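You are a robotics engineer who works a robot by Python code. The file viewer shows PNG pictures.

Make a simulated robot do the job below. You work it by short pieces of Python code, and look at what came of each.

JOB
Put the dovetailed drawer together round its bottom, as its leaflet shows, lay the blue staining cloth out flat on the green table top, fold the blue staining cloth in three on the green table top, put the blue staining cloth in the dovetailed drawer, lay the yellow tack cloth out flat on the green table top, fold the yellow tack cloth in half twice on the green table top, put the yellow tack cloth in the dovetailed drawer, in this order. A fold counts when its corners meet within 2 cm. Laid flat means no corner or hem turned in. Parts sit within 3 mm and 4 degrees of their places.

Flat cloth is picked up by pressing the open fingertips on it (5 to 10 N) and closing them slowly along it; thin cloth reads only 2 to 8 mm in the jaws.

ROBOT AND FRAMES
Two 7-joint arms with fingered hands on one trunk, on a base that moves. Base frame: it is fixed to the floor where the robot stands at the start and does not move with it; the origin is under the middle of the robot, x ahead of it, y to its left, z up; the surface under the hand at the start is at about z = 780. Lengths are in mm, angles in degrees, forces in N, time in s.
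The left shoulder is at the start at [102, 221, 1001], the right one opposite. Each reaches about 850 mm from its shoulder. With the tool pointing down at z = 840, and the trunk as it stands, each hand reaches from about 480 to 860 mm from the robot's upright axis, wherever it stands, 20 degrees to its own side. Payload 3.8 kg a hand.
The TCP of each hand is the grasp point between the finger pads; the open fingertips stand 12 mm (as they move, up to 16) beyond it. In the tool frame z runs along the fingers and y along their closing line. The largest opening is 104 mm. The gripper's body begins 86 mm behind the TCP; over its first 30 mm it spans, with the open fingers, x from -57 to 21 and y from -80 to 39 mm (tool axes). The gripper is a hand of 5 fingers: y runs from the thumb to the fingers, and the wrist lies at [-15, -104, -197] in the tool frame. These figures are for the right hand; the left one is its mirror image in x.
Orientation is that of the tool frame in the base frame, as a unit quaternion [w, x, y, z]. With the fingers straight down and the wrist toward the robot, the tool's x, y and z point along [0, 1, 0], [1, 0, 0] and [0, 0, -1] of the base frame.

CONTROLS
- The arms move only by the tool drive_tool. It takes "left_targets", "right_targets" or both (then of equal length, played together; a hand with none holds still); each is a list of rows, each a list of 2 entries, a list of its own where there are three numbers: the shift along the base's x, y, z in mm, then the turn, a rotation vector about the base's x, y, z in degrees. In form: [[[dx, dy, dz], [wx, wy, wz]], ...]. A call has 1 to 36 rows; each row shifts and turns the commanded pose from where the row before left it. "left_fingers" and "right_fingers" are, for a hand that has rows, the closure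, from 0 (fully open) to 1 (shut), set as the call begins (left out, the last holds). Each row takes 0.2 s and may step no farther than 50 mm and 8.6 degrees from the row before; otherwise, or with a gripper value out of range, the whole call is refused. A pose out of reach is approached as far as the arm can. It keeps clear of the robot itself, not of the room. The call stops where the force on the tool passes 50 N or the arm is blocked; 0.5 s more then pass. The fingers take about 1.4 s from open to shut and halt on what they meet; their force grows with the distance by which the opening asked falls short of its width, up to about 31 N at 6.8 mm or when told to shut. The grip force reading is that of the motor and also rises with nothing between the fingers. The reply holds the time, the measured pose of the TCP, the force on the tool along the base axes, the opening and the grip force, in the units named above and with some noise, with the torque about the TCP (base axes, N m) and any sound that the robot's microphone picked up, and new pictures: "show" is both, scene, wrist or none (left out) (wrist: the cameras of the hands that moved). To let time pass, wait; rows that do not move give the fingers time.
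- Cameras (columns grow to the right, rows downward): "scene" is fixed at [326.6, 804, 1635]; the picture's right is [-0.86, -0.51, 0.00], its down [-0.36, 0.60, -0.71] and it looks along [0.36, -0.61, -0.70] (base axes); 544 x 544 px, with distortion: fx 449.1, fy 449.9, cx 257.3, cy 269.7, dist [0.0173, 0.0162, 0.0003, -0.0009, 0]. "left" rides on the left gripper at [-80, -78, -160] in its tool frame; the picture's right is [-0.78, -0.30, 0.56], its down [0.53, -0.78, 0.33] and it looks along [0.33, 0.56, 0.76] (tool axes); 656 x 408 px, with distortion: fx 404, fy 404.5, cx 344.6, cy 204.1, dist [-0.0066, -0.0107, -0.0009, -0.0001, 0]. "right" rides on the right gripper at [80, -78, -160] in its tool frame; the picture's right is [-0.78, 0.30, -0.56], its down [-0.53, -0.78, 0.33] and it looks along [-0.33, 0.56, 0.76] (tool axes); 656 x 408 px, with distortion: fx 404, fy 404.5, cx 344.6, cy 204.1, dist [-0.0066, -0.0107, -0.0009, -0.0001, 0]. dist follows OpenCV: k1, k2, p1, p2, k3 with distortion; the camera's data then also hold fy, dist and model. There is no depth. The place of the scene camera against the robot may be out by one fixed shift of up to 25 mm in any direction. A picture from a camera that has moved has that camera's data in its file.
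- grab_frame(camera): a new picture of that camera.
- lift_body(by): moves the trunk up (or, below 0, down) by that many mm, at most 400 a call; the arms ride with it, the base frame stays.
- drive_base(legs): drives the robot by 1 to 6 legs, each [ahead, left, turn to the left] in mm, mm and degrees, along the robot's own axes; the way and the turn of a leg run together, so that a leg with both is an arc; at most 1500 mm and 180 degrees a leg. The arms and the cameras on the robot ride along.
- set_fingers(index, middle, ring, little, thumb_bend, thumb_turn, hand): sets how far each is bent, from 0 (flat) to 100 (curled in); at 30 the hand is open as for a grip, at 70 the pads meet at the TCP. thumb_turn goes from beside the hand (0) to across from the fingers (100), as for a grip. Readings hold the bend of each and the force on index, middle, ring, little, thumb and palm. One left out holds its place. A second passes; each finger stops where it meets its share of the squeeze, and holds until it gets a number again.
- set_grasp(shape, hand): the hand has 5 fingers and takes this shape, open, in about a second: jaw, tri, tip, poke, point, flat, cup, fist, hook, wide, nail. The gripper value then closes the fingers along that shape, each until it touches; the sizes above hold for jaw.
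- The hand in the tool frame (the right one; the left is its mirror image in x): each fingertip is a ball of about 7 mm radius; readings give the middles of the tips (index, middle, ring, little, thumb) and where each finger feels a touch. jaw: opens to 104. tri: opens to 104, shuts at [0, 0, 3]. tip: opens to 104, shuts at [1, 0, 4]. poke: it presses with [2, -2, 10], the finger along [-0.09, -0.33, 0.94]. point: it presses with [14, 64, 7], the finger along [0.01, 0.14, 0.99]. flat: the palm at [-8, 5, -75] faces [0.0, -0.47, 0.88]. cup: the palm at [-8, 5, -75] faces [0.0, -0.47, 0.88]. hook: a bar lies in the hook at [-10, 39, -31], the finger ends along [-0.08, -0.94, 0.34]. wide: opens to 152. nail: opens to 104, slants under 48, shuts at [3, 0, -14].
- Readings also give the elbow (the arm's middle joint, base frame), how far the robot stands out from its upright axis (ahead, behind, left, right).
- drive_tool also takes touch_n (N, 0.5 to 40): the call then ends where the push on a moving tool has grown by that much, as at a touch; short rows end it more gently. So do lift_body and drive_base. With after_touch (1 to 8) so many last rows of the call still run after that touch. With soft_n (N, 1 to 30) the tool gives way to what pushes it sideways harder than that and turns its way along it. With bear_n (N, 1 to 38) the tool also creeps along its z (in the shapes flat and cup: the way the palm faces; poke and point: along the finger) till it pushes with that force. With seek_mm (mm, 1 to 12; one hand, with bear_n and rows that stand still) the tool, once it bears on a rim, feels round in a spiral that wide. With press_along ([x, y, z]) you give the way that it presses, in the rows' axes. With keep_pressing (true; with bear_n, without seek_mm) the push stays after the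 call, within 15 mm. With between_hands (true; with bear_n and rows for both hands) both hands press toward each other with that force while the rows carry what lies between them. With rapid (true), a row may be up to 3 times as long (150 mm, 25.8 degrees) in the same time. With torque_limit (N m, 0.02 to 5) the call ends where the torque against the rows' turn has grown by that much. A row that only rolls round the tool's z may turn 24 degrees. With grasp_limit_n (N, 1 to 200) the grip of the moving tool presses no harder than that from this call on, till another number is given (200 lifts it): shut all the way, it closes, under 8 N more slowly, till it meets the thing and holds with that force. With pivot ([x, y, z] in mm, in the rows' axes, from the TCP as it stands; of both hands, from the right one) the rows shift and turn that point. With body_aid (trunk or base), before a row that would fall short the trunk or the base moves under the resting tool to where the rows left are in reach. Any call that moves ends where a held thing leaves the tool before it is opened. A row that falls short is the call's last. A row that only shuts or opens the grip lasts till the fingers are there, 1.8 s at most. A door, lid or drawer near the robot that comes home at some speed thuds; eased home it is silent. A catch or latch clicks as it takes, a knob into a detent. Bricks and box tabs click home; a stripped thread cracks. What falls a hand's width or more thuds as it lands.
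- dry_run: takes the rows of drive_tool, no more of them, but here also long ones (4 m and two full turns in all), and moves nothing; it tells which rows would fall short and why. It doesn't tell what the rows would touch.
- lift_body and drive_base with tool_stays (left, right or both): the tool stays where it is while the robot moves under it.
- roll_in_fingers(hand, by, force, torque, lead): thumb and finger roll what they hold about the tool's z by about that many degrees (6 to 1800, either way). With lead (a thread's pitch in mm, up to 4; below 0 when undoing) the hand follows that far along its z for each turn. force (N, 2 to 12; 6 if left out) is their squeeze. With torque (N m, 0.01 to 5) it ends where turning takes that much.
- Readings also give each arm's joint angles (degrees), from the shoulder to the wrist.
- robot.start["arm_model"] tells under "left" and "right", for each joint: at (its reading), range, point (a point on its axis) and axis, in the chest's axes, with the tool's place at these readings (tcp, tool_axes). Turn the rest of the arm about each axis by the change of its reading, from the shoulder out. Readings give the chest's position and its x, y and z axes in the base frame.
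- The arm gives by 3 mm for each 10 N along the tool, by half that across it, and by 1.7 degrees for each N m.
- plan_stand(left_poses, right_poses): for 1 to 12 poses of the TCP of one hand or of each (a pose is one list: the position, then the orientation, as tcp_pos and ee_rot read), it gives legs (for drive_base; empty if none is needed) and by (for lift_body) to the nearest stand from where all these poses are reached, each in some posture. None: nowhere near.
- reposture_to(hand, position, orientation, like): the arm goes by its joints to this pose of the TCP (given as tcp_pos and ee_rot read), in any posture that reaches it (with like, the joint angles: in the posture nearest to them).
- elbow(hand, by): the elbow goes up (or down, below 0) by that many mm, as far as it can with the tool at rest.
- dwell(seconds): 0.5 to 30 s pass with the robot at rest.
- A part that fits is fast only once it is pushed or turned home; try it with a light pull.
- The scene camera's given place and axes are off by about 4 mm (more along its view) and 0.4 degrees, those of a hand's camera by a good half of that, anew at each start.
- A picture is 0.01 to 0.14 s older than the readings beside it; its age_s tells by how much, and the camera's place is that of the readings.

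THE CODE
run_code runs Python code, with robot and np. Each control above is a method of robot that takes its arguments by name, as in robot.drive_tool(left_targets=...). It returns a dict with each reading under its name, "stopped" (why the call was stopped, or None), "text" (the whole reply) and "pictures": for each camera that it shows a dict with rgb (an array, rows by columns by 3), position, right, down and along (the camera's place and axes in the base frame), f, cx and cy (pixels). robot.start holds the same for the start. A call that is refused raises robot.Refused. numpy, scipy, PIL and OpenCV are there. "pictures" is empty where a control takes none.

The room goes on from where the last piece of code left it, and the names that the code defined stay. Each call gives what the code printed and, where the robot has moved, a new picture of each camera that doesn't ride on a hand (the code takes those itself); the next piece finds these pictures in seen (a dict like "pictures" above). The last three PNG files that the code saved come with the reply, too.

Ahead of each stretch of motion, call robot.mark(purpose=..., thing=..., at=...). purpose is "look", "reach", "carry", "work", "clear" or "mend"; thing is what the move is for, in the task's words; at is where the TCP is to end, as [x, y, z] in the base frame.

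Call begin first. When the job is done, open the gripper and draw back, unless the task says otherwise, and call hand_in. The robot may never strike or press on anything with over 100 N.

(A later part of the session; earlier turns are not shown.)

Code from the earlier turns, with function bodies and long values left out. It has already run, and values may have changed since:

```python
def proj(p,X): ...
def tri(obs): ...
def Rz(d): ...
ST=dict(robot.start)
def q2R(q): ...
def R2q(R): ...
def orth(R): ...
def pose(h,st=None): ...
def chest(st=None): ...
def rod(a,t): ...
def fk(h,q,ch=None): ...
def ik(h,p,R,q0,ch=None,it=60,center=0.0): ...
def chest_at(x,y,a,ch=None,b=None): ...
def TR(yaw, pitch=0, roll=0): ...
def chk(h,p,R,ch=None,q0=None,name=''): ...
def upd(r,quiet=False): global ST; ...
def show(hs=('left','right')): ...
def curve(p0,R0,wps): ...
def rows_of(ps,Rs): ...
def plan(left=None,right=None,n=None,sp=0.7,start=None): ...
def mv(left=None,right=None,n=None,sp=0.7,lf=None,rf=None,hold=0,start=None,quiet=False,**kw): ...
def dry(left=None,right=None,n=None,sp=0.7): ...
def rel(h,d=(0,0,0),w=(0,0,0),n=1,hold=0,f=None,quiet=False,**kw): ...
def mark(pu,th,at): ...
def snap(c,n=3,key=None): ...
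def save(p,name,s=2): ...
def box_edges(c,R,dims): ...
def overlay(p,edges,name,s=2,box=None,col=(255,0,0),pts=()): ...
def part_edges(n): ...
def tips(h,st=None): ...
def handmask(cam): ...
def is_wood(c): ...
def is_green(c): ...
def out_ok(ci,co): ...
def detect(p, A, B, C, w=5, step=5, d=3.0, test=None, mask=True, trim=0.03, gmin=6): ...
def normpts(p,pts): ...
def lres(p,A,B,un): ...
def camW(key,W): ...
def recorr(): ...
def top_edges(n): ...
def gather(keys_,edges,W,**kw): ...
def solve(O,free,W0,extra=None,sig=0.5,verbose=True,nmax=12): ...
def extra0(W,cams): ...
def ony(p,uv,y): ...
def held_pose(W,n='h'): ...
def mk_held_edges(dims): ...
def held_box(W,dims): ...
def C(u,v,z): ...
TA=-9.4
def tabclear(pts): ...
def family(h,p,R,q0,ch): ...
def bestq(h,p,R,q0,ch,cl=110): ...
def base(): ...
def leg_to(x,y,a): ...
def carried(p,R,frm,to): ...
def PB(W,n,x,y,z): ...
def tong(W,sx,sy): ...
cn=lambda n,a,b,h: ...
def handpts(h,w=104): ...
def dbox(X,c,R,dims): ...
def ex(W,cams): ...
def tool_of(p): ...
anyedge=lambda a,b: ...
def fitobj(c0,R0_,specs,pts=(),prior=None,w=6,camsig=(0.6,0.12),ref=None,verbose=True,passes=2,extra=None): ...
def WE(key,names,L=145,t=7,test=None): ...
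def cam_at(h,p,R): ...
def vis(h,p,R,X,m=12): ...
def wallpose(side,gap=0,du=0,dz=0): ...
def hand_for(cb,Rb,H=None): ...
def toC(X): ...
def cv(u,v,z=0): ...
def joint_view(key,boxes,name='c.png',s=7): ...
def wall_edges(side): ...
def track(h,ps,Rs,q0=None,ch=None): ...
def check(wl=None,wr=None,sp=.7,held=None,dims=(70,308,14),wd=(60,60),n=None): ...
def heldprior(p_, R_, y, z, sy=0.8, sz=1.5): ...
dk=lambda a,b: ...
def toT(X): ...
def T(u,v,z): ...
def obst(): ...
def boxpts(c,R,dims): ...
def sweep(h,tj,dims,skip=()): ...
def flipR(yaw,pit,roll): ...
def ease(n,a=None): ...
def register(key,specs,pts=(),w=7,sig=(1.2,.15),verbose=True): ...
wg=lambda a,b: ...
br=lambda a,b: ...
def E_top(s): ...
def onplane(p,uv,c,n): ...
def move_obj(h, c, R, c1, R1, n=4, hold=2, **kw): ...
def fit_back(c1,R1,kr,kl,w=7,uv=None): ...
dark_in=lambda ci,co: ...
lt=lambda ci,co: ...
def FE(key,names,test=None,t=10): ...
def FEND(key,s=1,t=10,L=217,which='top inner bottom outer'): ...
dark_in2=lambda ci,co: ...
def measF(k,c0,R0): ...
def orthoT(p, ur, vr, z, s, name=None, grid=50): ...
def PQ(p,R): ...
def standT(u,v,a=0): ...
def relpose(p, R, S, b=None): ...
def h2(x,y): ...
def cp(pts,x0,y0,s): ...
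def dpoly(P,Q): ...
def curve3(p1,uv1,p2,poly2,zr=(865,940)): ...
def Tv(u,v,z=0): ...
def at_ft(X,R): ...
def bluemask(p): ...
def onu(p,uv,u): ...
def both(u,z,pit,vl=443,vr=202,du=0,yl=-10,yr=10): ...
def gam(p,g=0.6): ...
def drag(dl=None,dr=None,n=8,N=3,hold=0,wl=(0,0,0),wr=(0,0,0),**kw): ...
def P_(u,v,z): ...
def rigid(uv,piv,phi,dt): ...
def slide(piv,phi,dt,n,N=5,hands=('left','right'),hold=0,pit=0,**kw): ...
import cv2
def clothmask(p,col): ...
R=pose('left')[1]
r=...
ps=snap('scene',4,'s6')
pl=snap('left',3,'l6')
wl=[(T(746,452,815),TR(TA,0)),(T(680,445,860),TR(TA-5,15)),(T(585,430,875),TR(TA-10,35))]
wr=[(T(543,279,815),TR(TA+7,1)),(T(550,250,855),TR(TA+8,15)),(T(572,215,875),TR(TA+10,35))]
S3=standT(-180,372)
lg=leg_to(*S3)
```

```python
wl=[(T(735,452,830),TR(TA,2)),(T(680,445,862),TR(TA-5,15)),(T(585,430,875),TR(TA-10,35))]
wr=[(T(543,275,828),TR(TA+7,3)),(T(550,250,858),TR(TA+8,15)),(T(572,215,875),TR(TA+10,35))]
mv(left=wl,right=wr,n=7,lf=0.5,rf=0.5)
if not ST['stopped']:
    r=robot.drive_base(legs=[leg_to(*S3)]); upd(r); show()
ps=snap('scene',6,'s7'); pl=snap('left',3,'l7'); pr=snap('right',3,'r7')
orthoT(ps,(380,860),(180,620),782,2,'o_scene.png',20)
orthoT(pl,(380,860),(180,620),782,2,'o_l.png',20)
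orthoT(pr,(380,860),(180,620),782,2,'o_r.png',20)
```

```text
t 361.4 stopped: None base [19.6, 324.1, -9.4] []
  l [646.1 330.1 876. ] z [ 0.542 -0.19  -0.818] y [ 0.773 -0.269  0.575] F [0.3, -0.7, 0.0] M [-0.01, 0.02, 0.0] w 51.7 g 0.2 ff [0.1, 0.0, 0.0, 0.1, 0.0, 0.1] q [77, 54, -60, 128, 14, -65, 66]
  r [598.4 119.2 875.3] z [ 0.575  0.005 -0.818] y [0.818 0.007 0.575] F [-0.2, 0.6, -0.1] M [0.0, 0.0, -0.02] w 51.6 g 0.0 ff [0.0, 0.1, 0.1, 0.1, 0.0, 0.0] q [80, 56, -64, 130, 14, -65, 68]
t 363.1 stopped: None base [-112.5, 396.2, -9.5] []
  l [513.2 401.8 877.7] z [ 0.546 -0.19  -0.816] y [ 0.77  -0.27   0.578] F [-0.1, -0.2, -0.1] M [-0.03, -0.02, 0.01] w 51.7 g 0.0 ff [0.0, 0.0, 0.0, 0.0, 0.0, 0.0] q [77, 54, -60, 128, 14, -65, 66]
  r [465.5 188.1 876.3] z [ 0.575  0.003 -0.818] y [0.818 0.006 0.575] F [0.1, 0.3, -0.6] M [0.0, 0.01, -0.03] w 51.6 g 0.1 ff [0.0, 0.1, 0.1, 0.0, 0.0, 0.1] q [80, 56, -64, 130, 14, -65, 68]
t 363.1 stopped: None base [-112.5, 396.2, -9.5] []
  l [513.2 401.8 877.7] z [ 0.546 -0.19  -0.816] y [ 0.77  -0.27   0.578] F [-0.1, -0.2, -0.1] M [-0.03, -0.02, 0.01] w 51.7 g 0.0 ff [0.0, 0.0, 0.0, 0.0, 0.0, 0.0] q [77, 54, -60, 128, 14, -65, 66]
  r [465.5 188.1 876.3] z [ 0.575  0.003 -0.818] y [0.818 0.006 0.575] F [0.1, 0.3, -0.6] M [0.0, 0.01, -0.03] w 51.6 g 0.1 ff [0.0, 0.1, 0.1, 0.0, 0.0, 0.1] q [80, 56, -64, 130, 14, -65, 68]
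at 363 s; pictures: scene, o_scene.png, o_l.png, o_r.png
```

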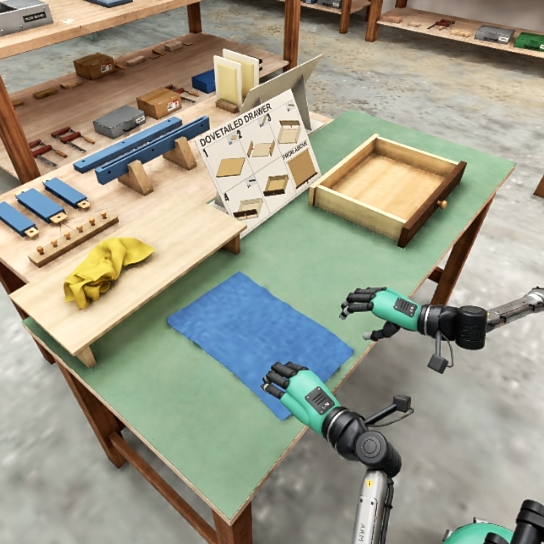

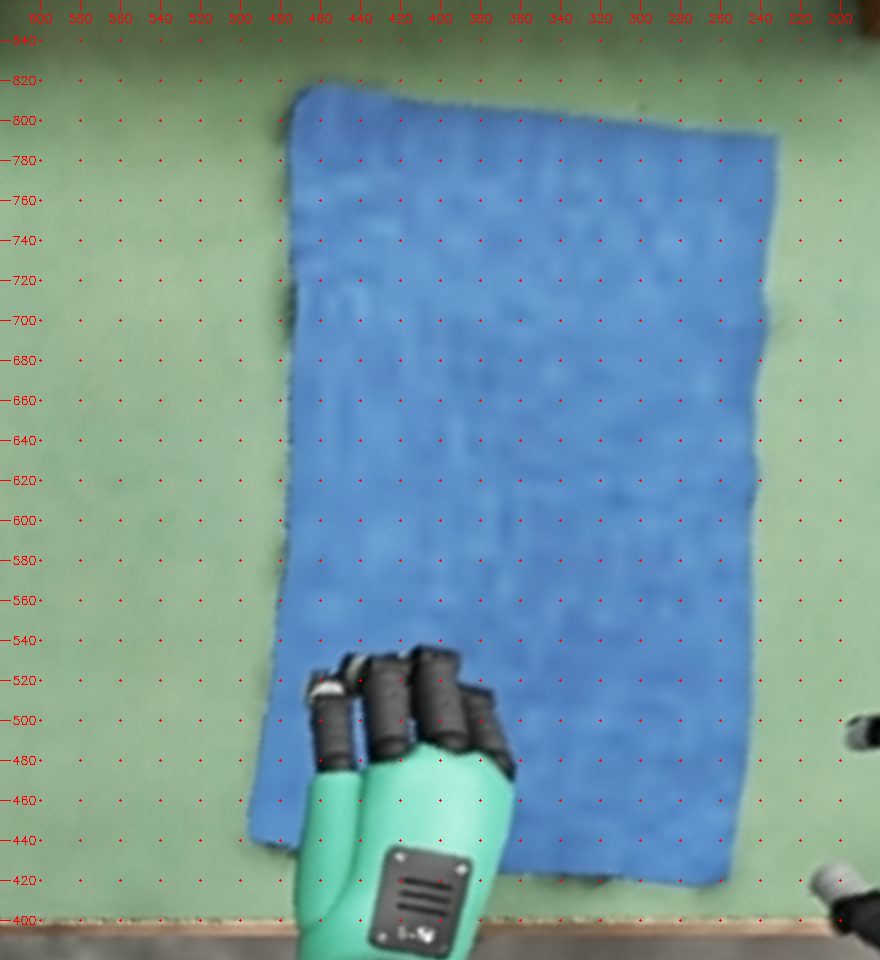

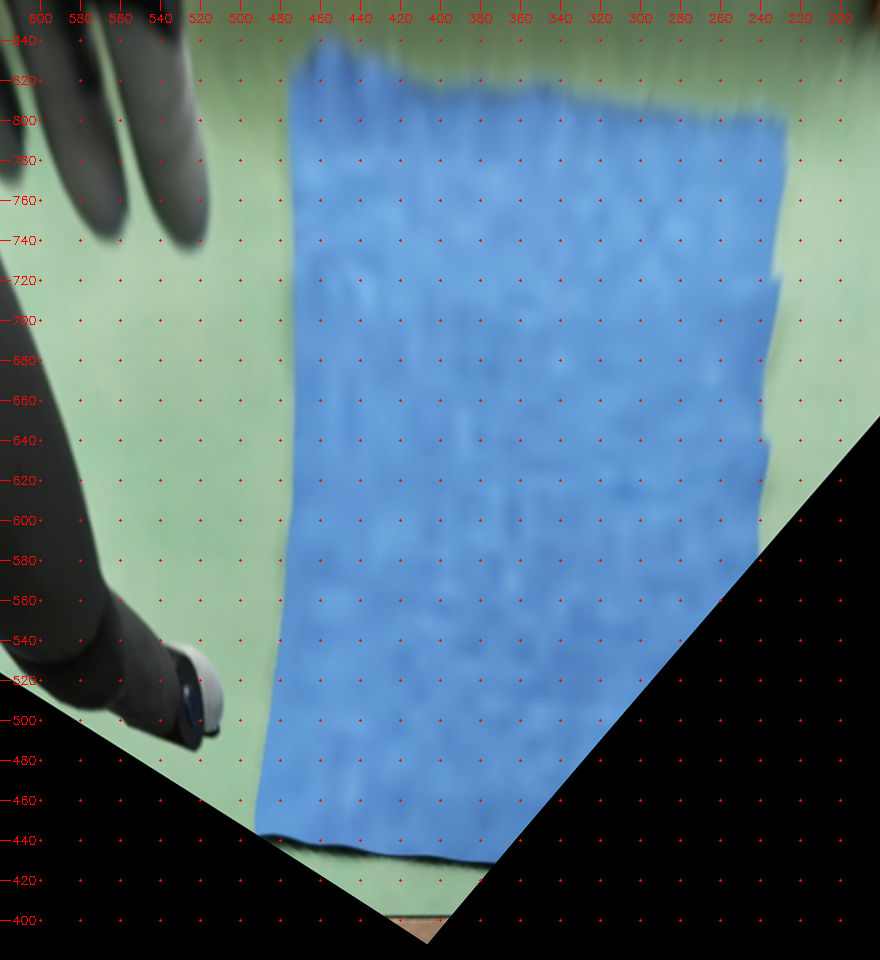

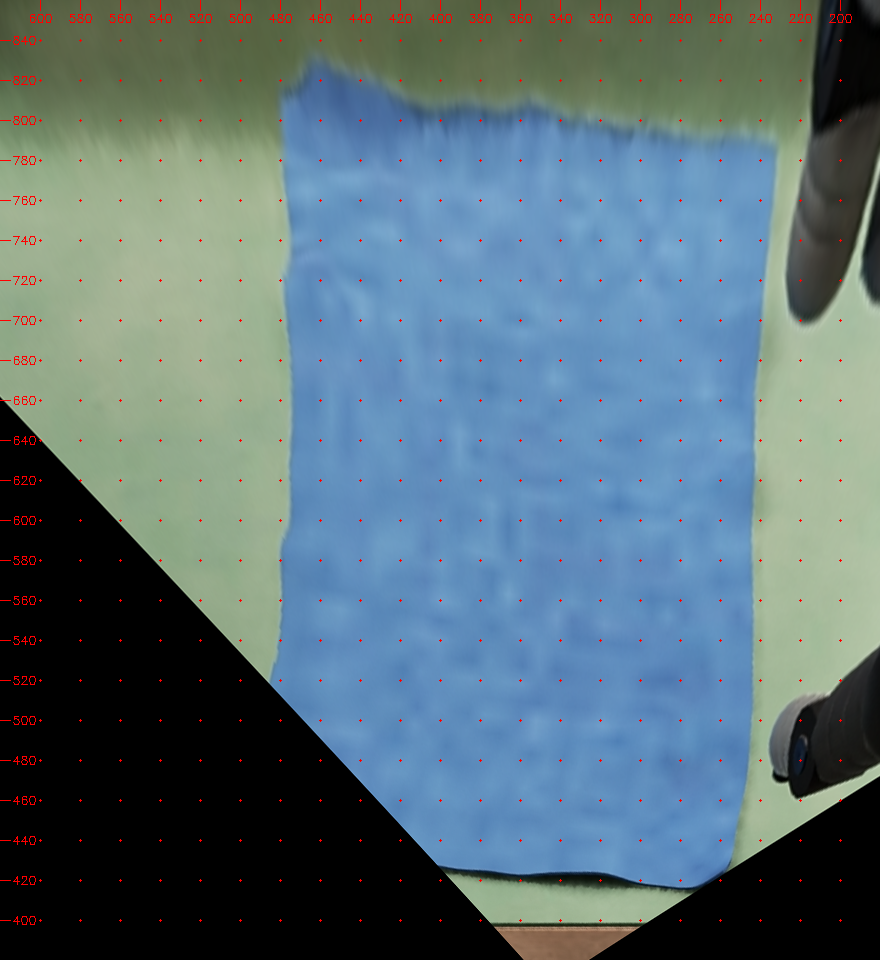

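```python
from PIL import Image
def multi(pl_,X,r,s,name):
    ims=[]
    for p,rr in zip(pl_,r):
        uv=np.ravel(proj(p,X)); a=np.clip(p['rgb'],0,255).astype(np.uint8)
        M=np.array([[s/ (2*rr),0,-(uv[0]-rr)*s/(2*rr)],[0,s/(2*rr),-(uv[1]-rr)*s/(2*rr)]])
        ims.append(cv2.warpAffine(a,M,(s,s),flags=cv2.INTER_CUBIC))
    Image.fromarray(np.hstack(ims)).save(name)
pl=snap('left',8,'l7'); pr=snap('right',8,'r7')
multi([ps,pl,pr],T(805,462,783),[18,30,28],500,'mA.png')
multi([ps,pr],T(425,262,783),[18,70],500,'mC.png')
```

```text
at 363 s; pictures: mA.png, mC.png
```

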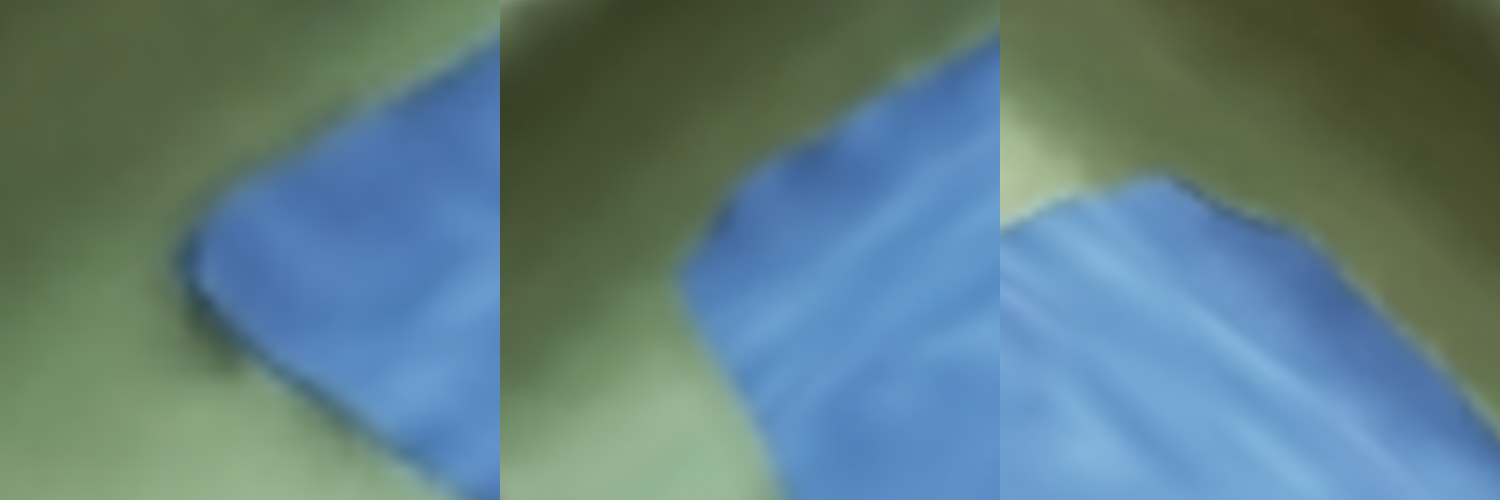

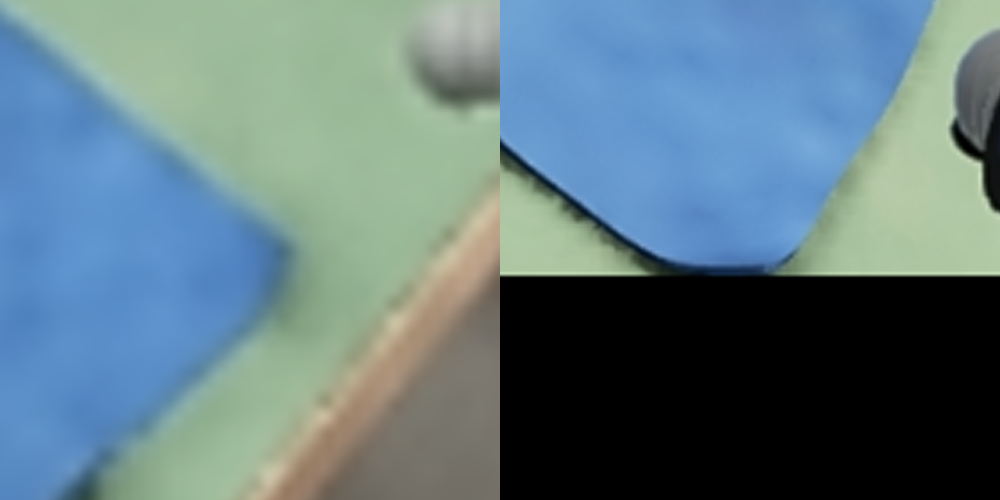

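```python
def mpt(p,X,rr,s,xy):
    uv=np.ravel(proj(p,X)); return (uv[0]-rr+xy[0]*2*rr/s, uv[1]-rr+xy[1]*2*rr/s)
X=T(805,462,783)
for nm,a,b,c in [('h1',(200,275),(178,272),(160,172)),('h2',(232,190),(245,185),(310,235))]:
    o=[(ps,mpt(ps,X,18,500,a)),(pl,mpt(pl,X,30,500,b)),(pr,mpt(pr,X,28,500,c))]
    for sel in ([0,1],[0,2],[1,2],[0,1,2]):
        q=tri([o[i] for i in sel]); q0=q[0] if isinstance(q,tuple) else q
        print(nm,sel,toT(q0).round(1))
ps=snap('scene',25,'s7')
multi([ps],T(805,462,783),[14],900,'mA.png')
im=np.array(Image.open('mA.png')).astype(float)
Image.fromarray(np.clip((im/255)**0.6*255,0,255).astype(np.uint8)).save('mA.png')
```

```text
h1 [0, 1] [[804.  473.5 787.9]]
h1 [0, 2] [[802.4 475.7 786.9]]
h1 [1, 2] [[781.5 471.5 793.6]]
h1 [0, 1, 2] [[802.4 474.9 787.5]]
h2 [0, 1] [[813.4 457.1 789.3]]
h2 [0, 2] [[813.3 457.8 788.3]]
h2 [1, 2] [[805.4 456.  791.4]]
h2 [0, 1, 2] [[813.2 457.4 788.9]]
at 363 s; pictures: mA.png
```

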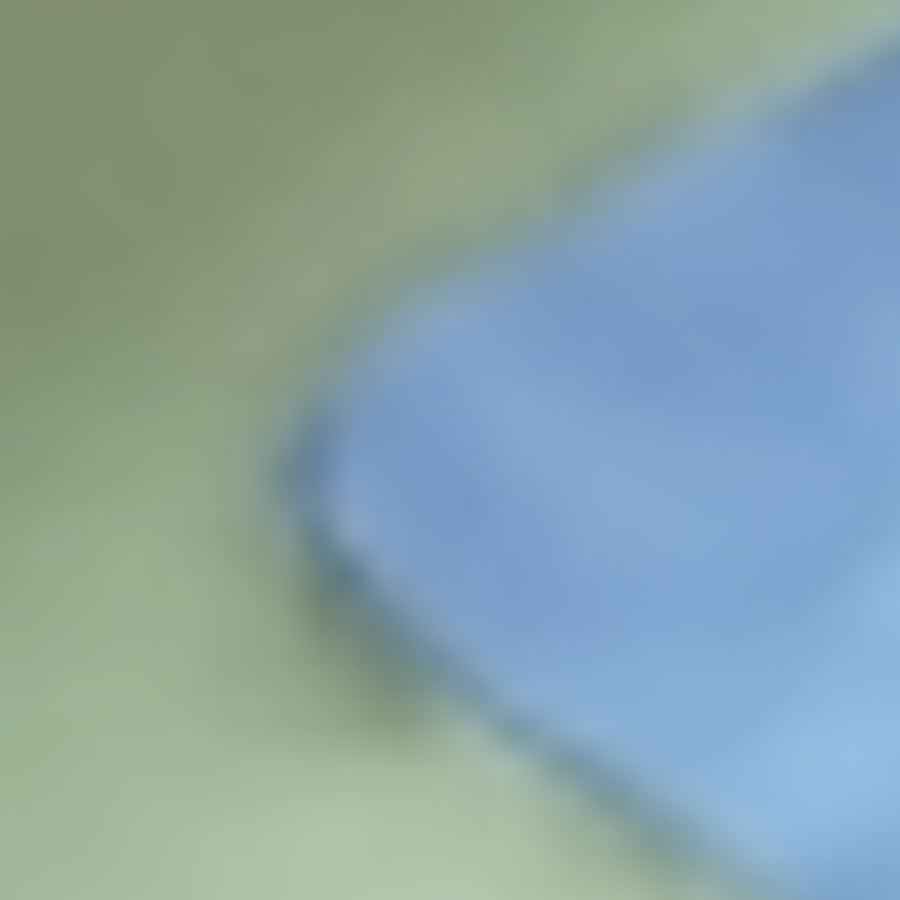

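```python
def tip_tool(h):
    p,R=pose(h); return (np.array(tips(h))-p)@R
def tcp_for(h,R,u,v,z):
    # TCP such that the index/middle tip centres lie at (u,z) and the TCP at v
    tt=tip_tool(h); off=R@((tt[0]+tt[1])/2)
    o=Rz(-TA)@off
    return T(u-o[0],v,z-o[2])
RL=TR(TA-10,45); RR=TR(TA+10,45)
mark('reach','blue staining cloth',T(447,475,785))
upd(robot.set_fingers(index=68,middle=68,ring=66,little=66,thumb_bend=14,hand='left'))
upd(robot.set_fingers(index=68,middle=68,ring=66,little=66,thumb_bend=25,hand='right'))
print(tip_tool('left').round(1)); print(tip_tool('right').round(1))
pL=tcp_for('left',RL,457,475,792); pR=tcp_for('right',RR,436,274,792)
print(toT(pL),toT(pR))
print('thumbs',toT(pL+RL@tip_tool('left')[4]),toT(pR+RR@tip_tool('right')[4]))
wl=[(pL+Tv(-8,0,30),RL),(pL,RL)]; wr=[(pR+Tv(-5,0,30),RR),(pR,RR)]
check(wl,wr,wd=(40,40))
```

```text
t 365.0 stopped: None base [-112.0, 396.0, -9.5] []
  l [513.1 400.5 876.9] z [ 0.543 -0.193 -0.817] y [ 0.771 -0.271  0.576] F [-0.7, -0.3, 0.1] M [0.0, -0.02, 0.0] w 66.7 g 0.2 ff [0.0, 0.0, 0.1, 0.0, 0.0, 0.0] q [77, 54, -60, 128, 15, -65, 66]
  r [465.4 188.3 875.9] z [ 0.574  0.003 -0.819] y [0.819 0.005 0.574] F [-0.2, -0.3, 0.0] M [-0.01, -0.02, -0.01] w 51.6 g 0.1 ff [0.0, 0.1, 0.0, 0.0, 0.0, 0.0] q [80, 56, -64, 130, 14, -65, 68]
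t 366.3 stopped: None base [-112.0, 396.0, -9.5] []
  l [513.5 400.4 877.4] z [ 0.541 -0.19  -0.819] y [ 0.773 -0.272  0.573] F [-0.4, 0.6, 0.2] M [0.01, 0.03, 0.02] w 67.0 g 0.1 ff [0.0, 0.1, 0.0, 0.0, 0.0, 0.1] q [77, 54, -60, 128, 15, -65, 66]
  r [465.5 188.2 875.8] z [ 0.574  0.003 -0.819] y [0.819 0.005 0.574] F [0.5, -0.8, 0.9] M [-0.03, 0.0, 0.0] w 65.6 g 0.0 ff [0.0, 0.0, 0.0, 0.0, 0.1, 0.1] q [80, 56, -64, 130, 14, -65, 68]
[[ -5.8   9.4   4.1]
 [ 11.1  10.3   4.5]
 [ 27.4  13.6   1.6]
 [ 41.4  15.4 -12.3]
 [  6.6 -71.1  -4.7]]
[[  6.4  16.8   5.6]
 [-11.9  16.    4.9]
 [-28.2  15.5   0.4]
 [-42.9  14.9 -12.3]
 [ -4.5 -62.6   0. ]]
[[446.68627833 475.         788.07555736]] [[420.44618171 274.         784.11575939]]
thumbs [[395.04794688 490.80704671 741.12366709]] [[377.63519706 261.88184858 739.85087489]]
left rows 4 maxerr 0 min margin 15 elbow clear 163 end q [ 61.  54. -66. 123. -20. -54.  83.] [203. 788. 863.]
right rows 4 maxerr 0 min margin 12 elbow clear 185 end q [ 64.  55. -71. 127. -23. -58.  86.] [ 55. -83. 868.]
hand-hand [113, 109, 105, 104, 105]
at 366 s; pictures: scene
```

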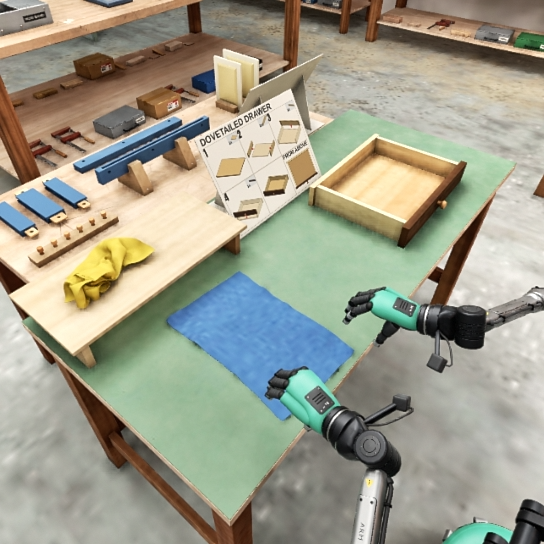

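```python
TTf=np.array([0,9.9,4.3])
def tcp_tip(R,u,v,z,tt=TTf):
    o=Rz(-TA)@(R@tt); return T(u-o[0],v,z-o[2])
RL0=TR(TA-10,33)
pL=tcp_tip(RL0,457,475,792); pR=tcp_tip(RR,436,274,792)
print('thumb',toT(pL+RL0@tip_tool('left')[4]))
wl=[(pL+Tv(-8,0,40),RL0),(pL,RL0)]; wr=[(pR+Tv(-5,0,35),RR),(pR,RR)]
mv(left=wl,right=wr,n=6)
print(toT(tips('left')).round(1)); print(toT(tips('right')).round(1))
pl=snap('left',3,'l8'); pr=snap('right',3,'r8')
Image.fromarray(np.hstack([np.clip(pl['rgb'],0,255).astype(np.uint8),np.clip(pr['rgb'],0,255).astype(np.uint8)])).save('lr.png')
orthoT(pl,(390,500),(410,520),782,6,'o_l.png',10)
orthoT(pr,(390,500),(230,340),782,6,'o_r.png',10)
```

```text
thumb [[386.41852379 492.29878646 755.43227328]]
t 368.0 stopped: None base [-112.0, 396.0, -9.5] []
  l [517.8 395.  789.1] z [ 0.517 -0.181 -0.837] y [ 0.79  -0.275  0.547] F [-1.0, -0.7, 0.3] M [0.03, -0.01, -0.03] w 67.1 g 0.1 ff [0.0, 0.0, 0.0, 0.1, 0.1, 0.0] q [69, 52, -65, 123, 3, -59, 71]
  r [465.1 199.9 787.5] z [ 0.709  0.007 -0.705] y [0.705 0.006 0.709] F [-0.9, 0.5, 0.8] M [-0.01, 0.02, 0.05] w 58.7 g 0.1 ff [0.1, 0.1, 0.1, 0.0, 0.1, 0.0] q [64, 54, -71, 126, -22, -58, 85]
[[455.3 466.8 790.8]
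 [459.1 483.3 791. ]
 [463.1 499.2 795.2]
 [459.5 514.  807.8]
 [386.3 491.3 754.1]]
[[435.2 280.  791.6]
 [437.5 264.  792. ]
 [440.8 247.7 795.9]
 [435.4 231.2 806.7]
 [383.5 261.2 743.1]]
at 368 s; pictures: scene, lr.png, o_l.png, o_r.png
```

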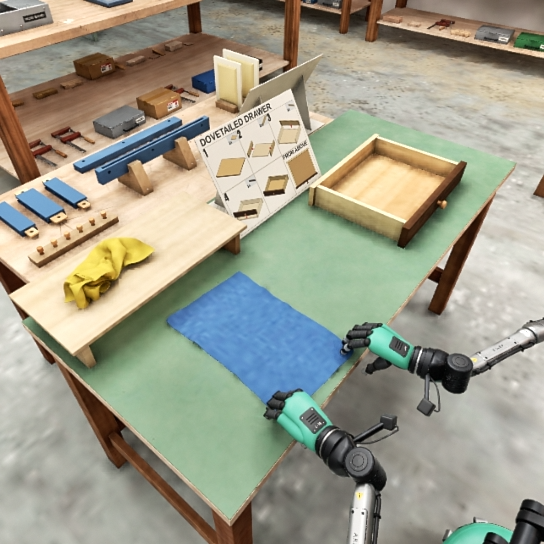

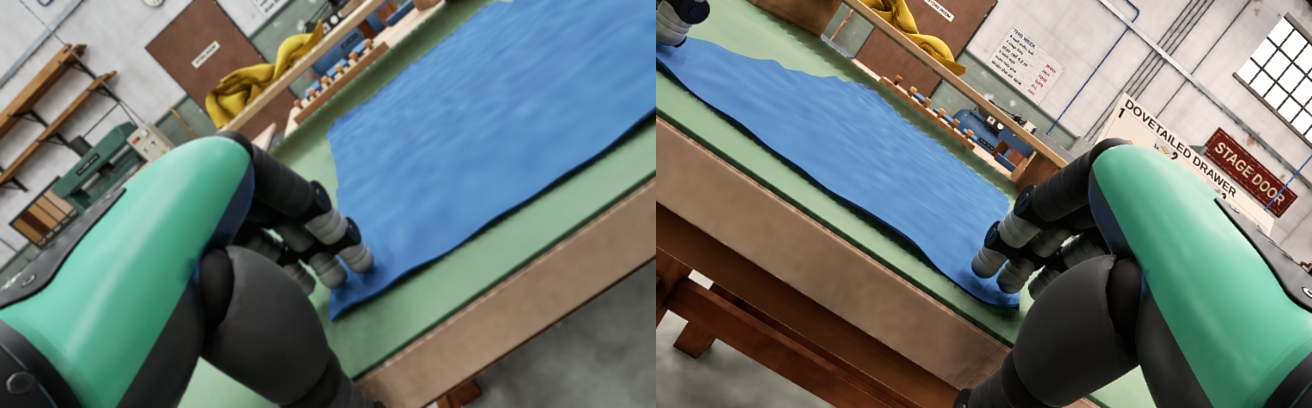

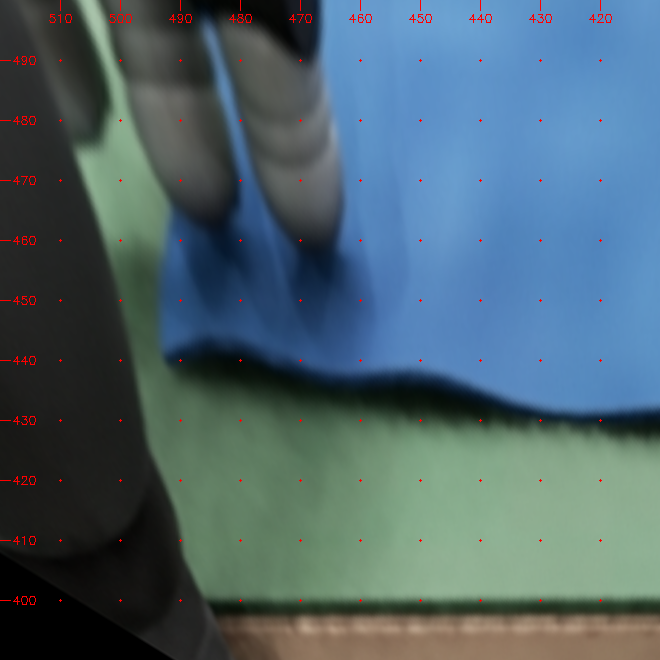

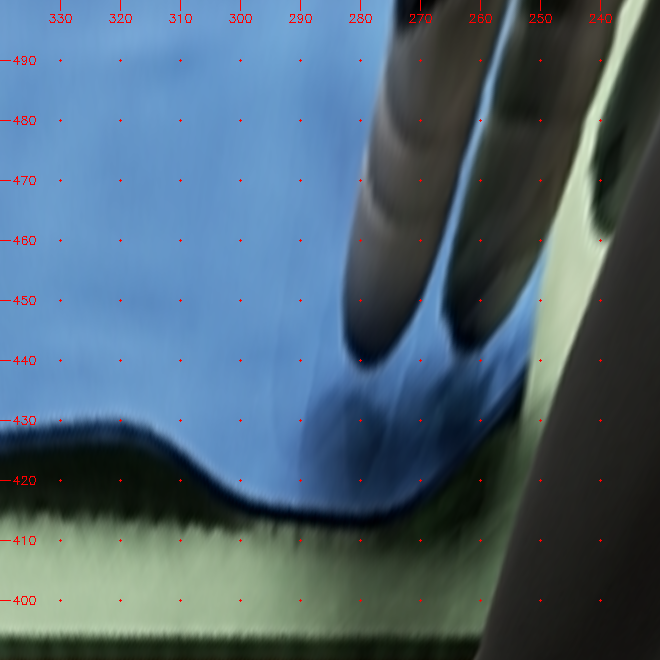

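```python
from scipy.spatial.transform import Rotation as Rot
def rows_to(h,p1,R1,n,pre=0,post=0):
    p0,R0=pose(h); e=ease(n)
    w=np.degrees(Rot.from_matrix(R1@R0.T).as_rotvec())
    Z=[[0,0,0],[0,0,0]]
    return [Z]*pre+[[((p1-p0)*(e[i+1]-e[i])).tolist(),(w*(e[i+1]-e[i])).tolist()] for i in range(n)]+[Z]*post
def tipmid(h): 
    t=toT(tips(h)); return (t[0]+t[1])/2
mark('work','blue staining cloth',T(393,475,785))
a={}
for h,R,v in (('left',RL,475),('right',RR,273)):
    tt=tip_tool(h); tt=(tt[0]+tt[1])/2
    a[h+'_targets']=rows_to(h,tcp_tip(R,402.5,v,tipmid(h)[2],tt),R,6,pre=3,post=1)
r=robot.drive_tool(bear_n=3,press_along=[0,0,-1],**a); upd(r)
print(toT(tips('left')).round(1)); print(toT(tips('right')).round(1))
def lr(name='lr.png',n=3,s=1):
    global pl,pr
    pl=snap('left',n); pr=snap('right',n)
    im=Image.fromarray(np.hstack([np.clip(pl['rgb'],0,255).astype(np.uint8),np.clip(pr['rgb'],0,255).astype(np.uint8)]))
    im.resize((int(im.width*s),int(im.height*s)),Image.BICUBIC).save(name)
lr(s=1.4)
```

```text
t 370.2 stopped: None base [-112.0, 396.0, -9.5] []
  l [465.  403.5 783.6] z [ 0.667 -0.235 -0.708] y [ 0.667 -0.235  0.707] F [1.1, -0.1, 2.2] M [0.0, -0.01, 0.0] w 68.1 g 0.1 ff [0.1, 0.1, 0.0, 0.0, 0.1, 0.0] q [55, 58, -66, 133, -26, -60, 84]
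  r [432.3 205.3 782.6] z [ 0.711  0.007 -0.703] y [0.703 0.006 0.711] F [1.0, -0.6, 3.0] M [0.02, -0.04, 0.03] w 60.0 g 0.0 ff [0.0, 0.0, 0.0, 0.1, 0.1, 0.1] q [60, 57, -71, 132, -26, -61, 86]
[[400.7 466.1 787.5]
 [405.1 483.1 787.7]
 [408.2 499.1 792.1]
 [402.2 514.4 803.2]
 [341.2 489.8 736.7]]
[[402.6 281.2 788.5]
 [406.3 264.3 787.8]
 [407.6 247.7 791. ]
 [402.1 231.2 801.8]
 [350.4 261.1 738.1]]
at 370 s; pictures: scene, lr.png
```

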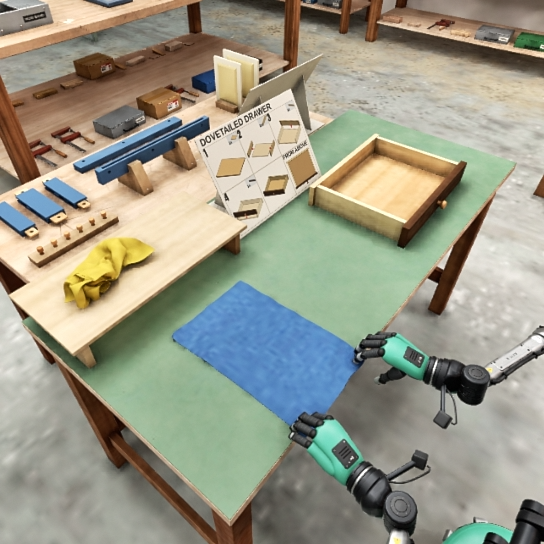

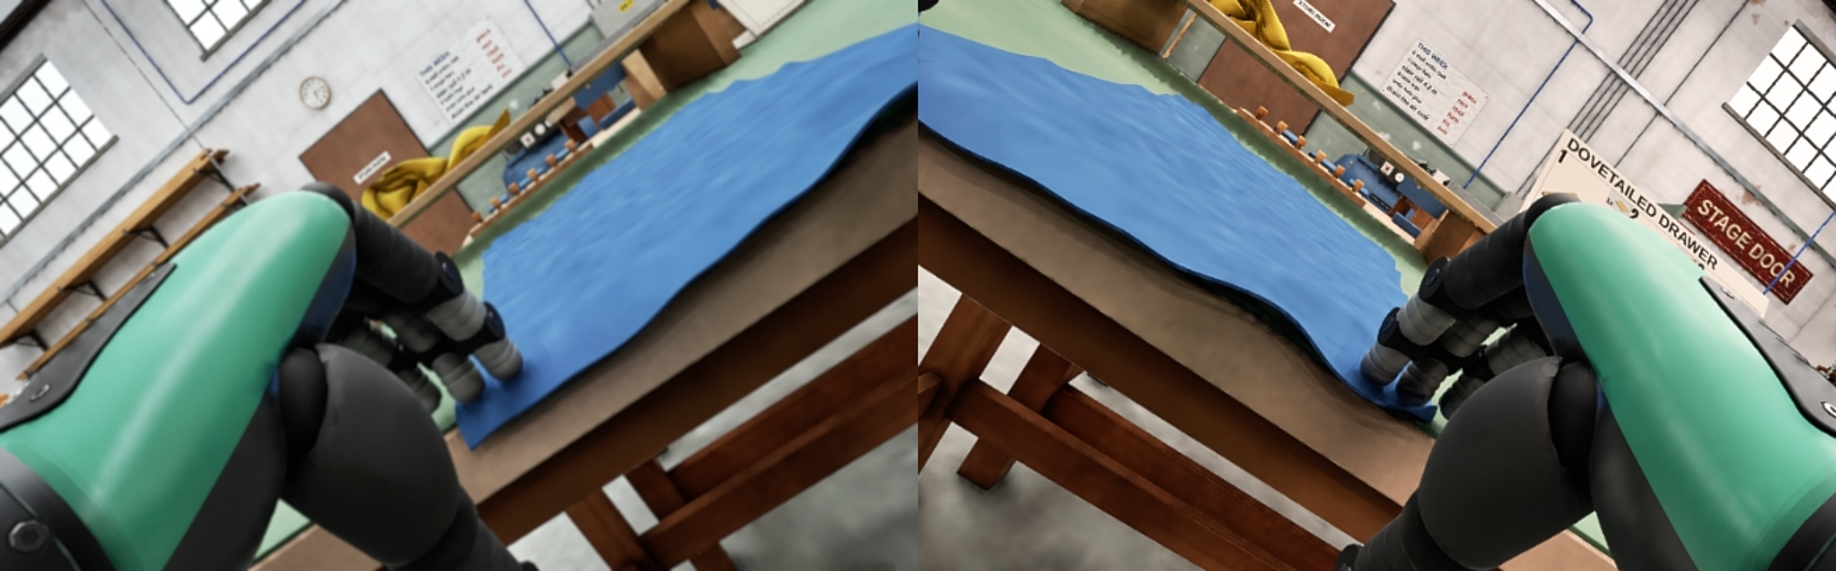

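```python
mark('reach','blue staining cloth',T(389,475,789))
upd(robot.set_fingers(thumb_bend=63,hand='left'))
upd(robot.set_fingers(thumb_bend=63,hand='right'))
print(toT(tips('left')).round(1)[[0,1,4]]); print(toT(tips('right')).round(1)[[0,1,4]])
lr(s=1.4)
```

```text
t 371.7 stopped: None base [-112.0, 396.0, -9.5] []
  l [465.1 403.4 783.7] z [ 0.667 -0.235 -0.708] y [ 0.667 -0.235  0.707] F [0.2, -0.1, 1.4] M [0.0, -0.02, 0.03] w 20.8 g 0.1 ff [0.1, 0.0, 0.1, 0.1, 0.1, 0.0] q [55, 58, -66, 133, -25, -60, 84]
  r [432.3 205.3 782.6] z [ 0.711  0.007 -0.703] y [0.703 0.006 0.711] F [1.2, -1.5, 2.3] M [0.02, -0.03, 0.0] w 60.0 g 0.1 ff [0.0, 0.0, 0.0, 0.0, 0.0, 0.1] q [60, 57, -71, 132, -26, -61, 86]
t 372.8 stopped: None base [-112.0, 396.0, -9.5] []
  l [465.1 403.4 783.7] z [ 0.667 -0.235 -0.708] y [ 0.667 -0.235  0.707] F [-0.1, 0.9, 1.1] M [0.01, 0.0, 0.02] w 12.7 g 0.0 ff [0.1, 0.1, 0.0, 0.0, 0.0, 0.0] q [55, 58, -66, 133, -25, -60, 84]
  r [432.3 205.3 782.6] z [ 0.711  0.007 -0.703] y [0.703 0.006 0.711] F [0.0, 0.1, 3.4] M [-0.03, -0.01, 0.02] w 14.7 g 0.1 ff [0.1, 0.0, 0.1, 0.1, 0.0, 0.0] q [60, 57, -71, 132, -26, -61, 86]
[[400.8 466.1 787.6]
 [405.2 483.1 787.8]
 [382.9 472.9 769.8]]
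[[402.6 281.2 788.5]
 [406.3 264.3 787.8]
 [381.7 273.7 767.7]]
at 373 s; pictures: scene, lr.png
```

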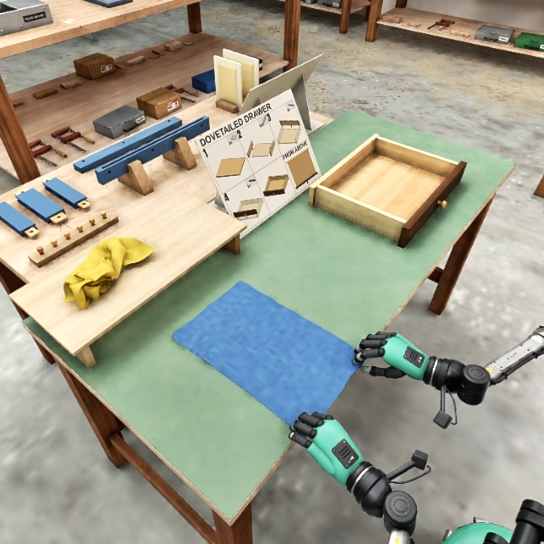

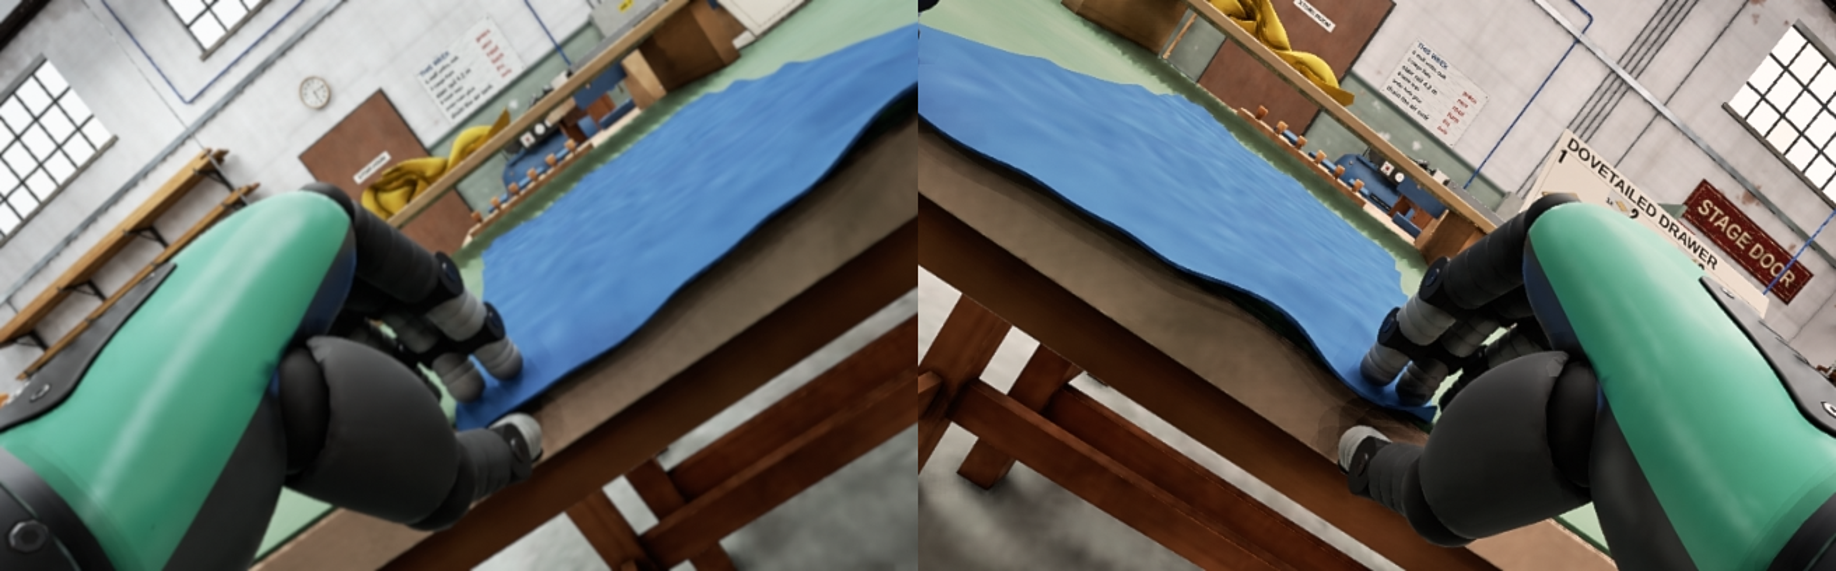

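```python
rows=[[Tv(-1,0,0.8).tolist(),[0,0,0]]]*4+[[[0,0,0],[0,0,0]]]*1
r=robot.drive_tool(left_targets=rows,right_targets=rows,left_fingers=1,right_fingers=1,grasp_limit_n=10); upd(r)
print(toT(tips('left')).round(1)[[0,1,4]]); print(toT(tips('right')).round(1)[[0,1,4]])
lr(s=1.4)
ps=snap('scene',4)
orthoT(ps,(340,820),(180,620),782,2,'o_scene.png',20)
```

```text
t 374.3 stopped: None base [-112.1, 396.0, -9.5] []
  l [460.1 404.3 788.2] z [ 0.667 -0.235 -0.707] y [ 0.665 -0.239  0.708] F [-0.2, -0.2, 3.7] M [0.05, -0.08, -0.02] w 0.0 g 10.1 ff [0.1, 0.1, 0.0, 0.1, 0.0, 0.0] q [55, 58, -66, 134, -25, -60, 84]
  r [426.7 206.8 785.4] z [ 0.71   0.006 -0.704] y [0.704 0.007 0.71 ] F [0.7, 0.2, 3.2] M [0.01, -0.07, 0.01] w 0.0 g 10.1 ff [0.0, 0.0, 0.0, 0.1, 0.1, 0.1] q [60, 58, -71, 133, -26, -61, 86]
[[388.9 468.2 785.7]
 [396.  484.6 788.6]
 [384.9 475.6 778.5]]
[[389.  281.4 783.6]
 [396.8 263.2 787.5]
 [384.6 271.7 777.4]]
at 374 s; pictures: scene, lr.png, o_scene.png
```

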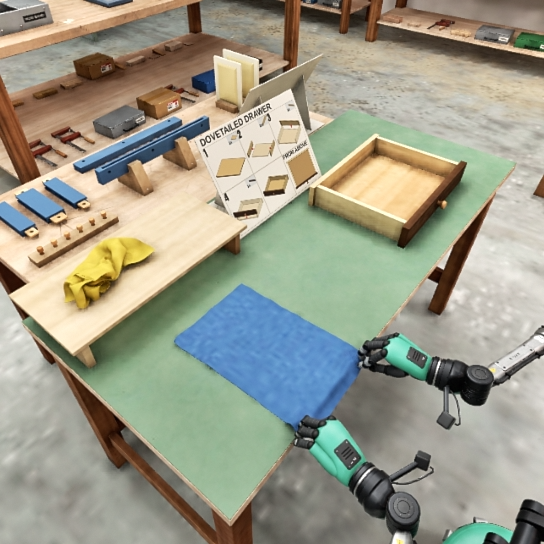

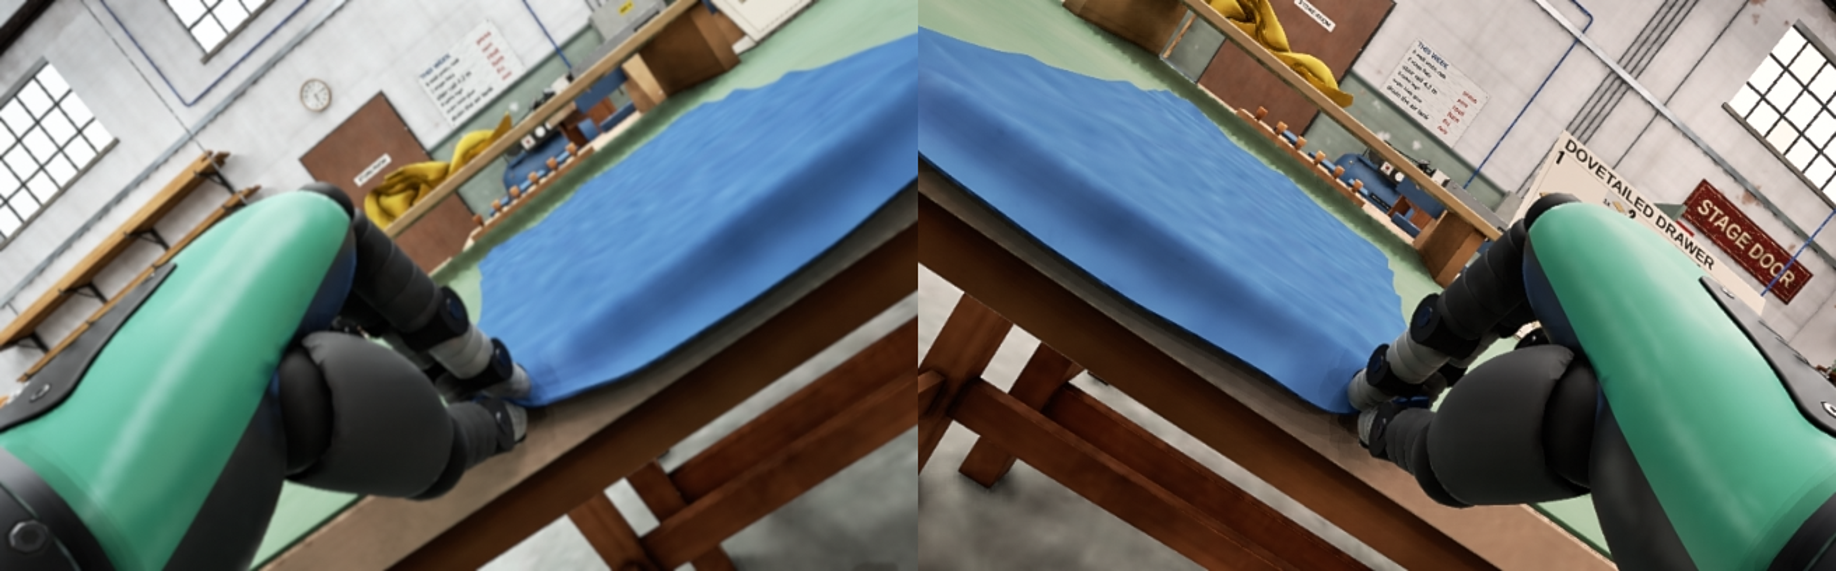

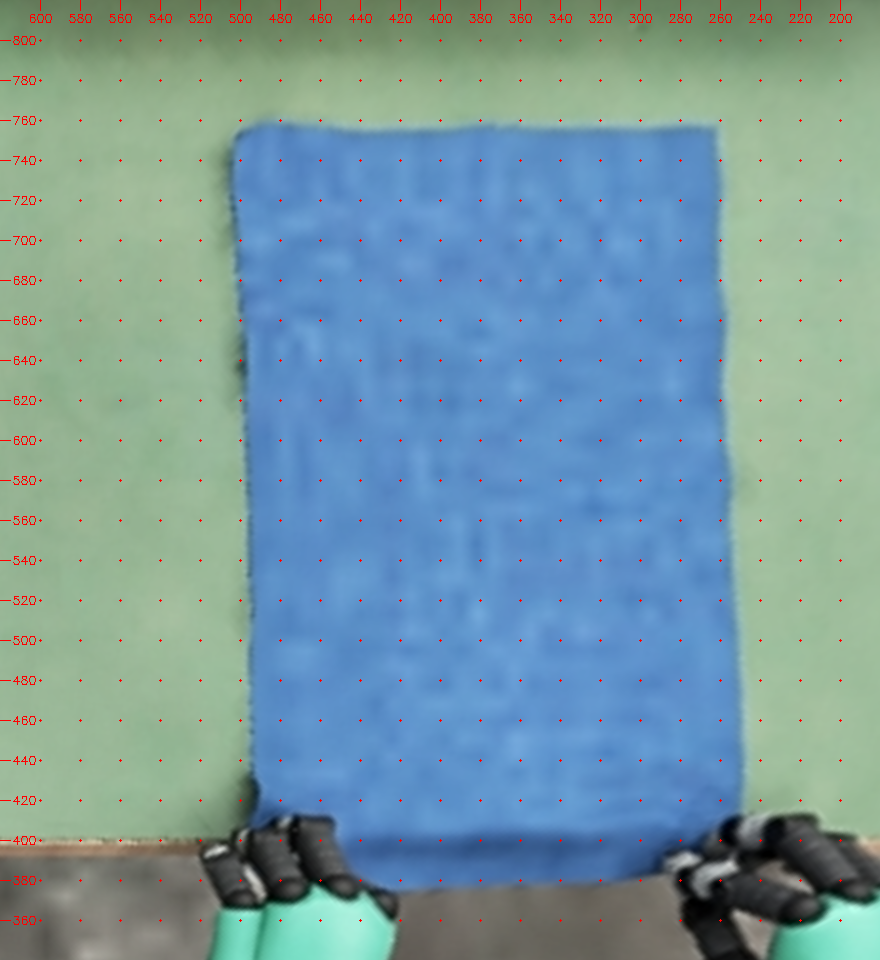

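```python
def both(u,z,pit,vl=477,vr=272,du=0,yl=-10,yr=10):
    return (T(u+du/2,vl,z),TR(TA+yl,pit)),(T(u-du/2,vr,z),TR(TA+yr,pit))
def path(pts,**kw):
    w=[both(*p,**kw) for p in pts]; return [a for a,b in w],[b for a,b in w]
pts=[(372,808,38),(338,835,22),(318,858,12),(345,882,6),(395,894,0),(450,882,-4),(492,848,-8)]
wl,wr=path(pts+[(508,815,-12),(511,802,-15)])
check(wl,wr,wd=(5,5))
dry(wl,wr)
print(robot.start['arm_model']['left'].keys() if isinstance(robot.start['arm_model']['left'],dict) else '')
print([j['range'] for j in robot.start['arm_model']['left']['joints']])
```

```text
left rows 16 maxerr 0 min margin 1 elbow clear 204 end q [ 93.  23. -59.  69.  56. -87.  28.] [311. 640. 937.]
right rows 16 maxerr 0 min margin 2 elbow clear 208 end q [ 95.  22. -62.  68.  58. -86.  29.] [209.  31. 945.]
hand-hand [101, 102, 103, 103, 99, 95, 91, 86, 81, 77, 74, 71, 69, 66, 63, 61, 59]
16 rows; every row is in reach
left fingertips at the last pose, as now bent (base frame): [[580.0, 382.0, 797.0], [589.0, 398.0, 795.0], [592.0, 414.0, 800.0], [602.0, 427.0, 811.0], [574.0, 392.0, 798.0]]
right fingertips at the last pose, as now bent (base frame): [[548.0, 192.0, 798.0], [555.0, 174.0, 795.0], [550.0, 157.0, 801.0], [554.0, 142.0, 812.0], [541.0, 183.0, 800.0]]
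dict_keys(['at', 'range', 'point', 'axis', 'slides', 'tcp', 'tool_axes', 'A', 'P', 'R0', 'rg'])
Traceback (most recent call last):
  File "code188", line 10, in <module>
    print([j['range'] for j in robot.start['arm_model']['left']['joints']])
                               ~~~~~~~~~~~~~~~~~~~~~~~~~~~~~~~~^^^^^^^^^^
KeyError: 'joints'
at 374 s; pictures: scene
```

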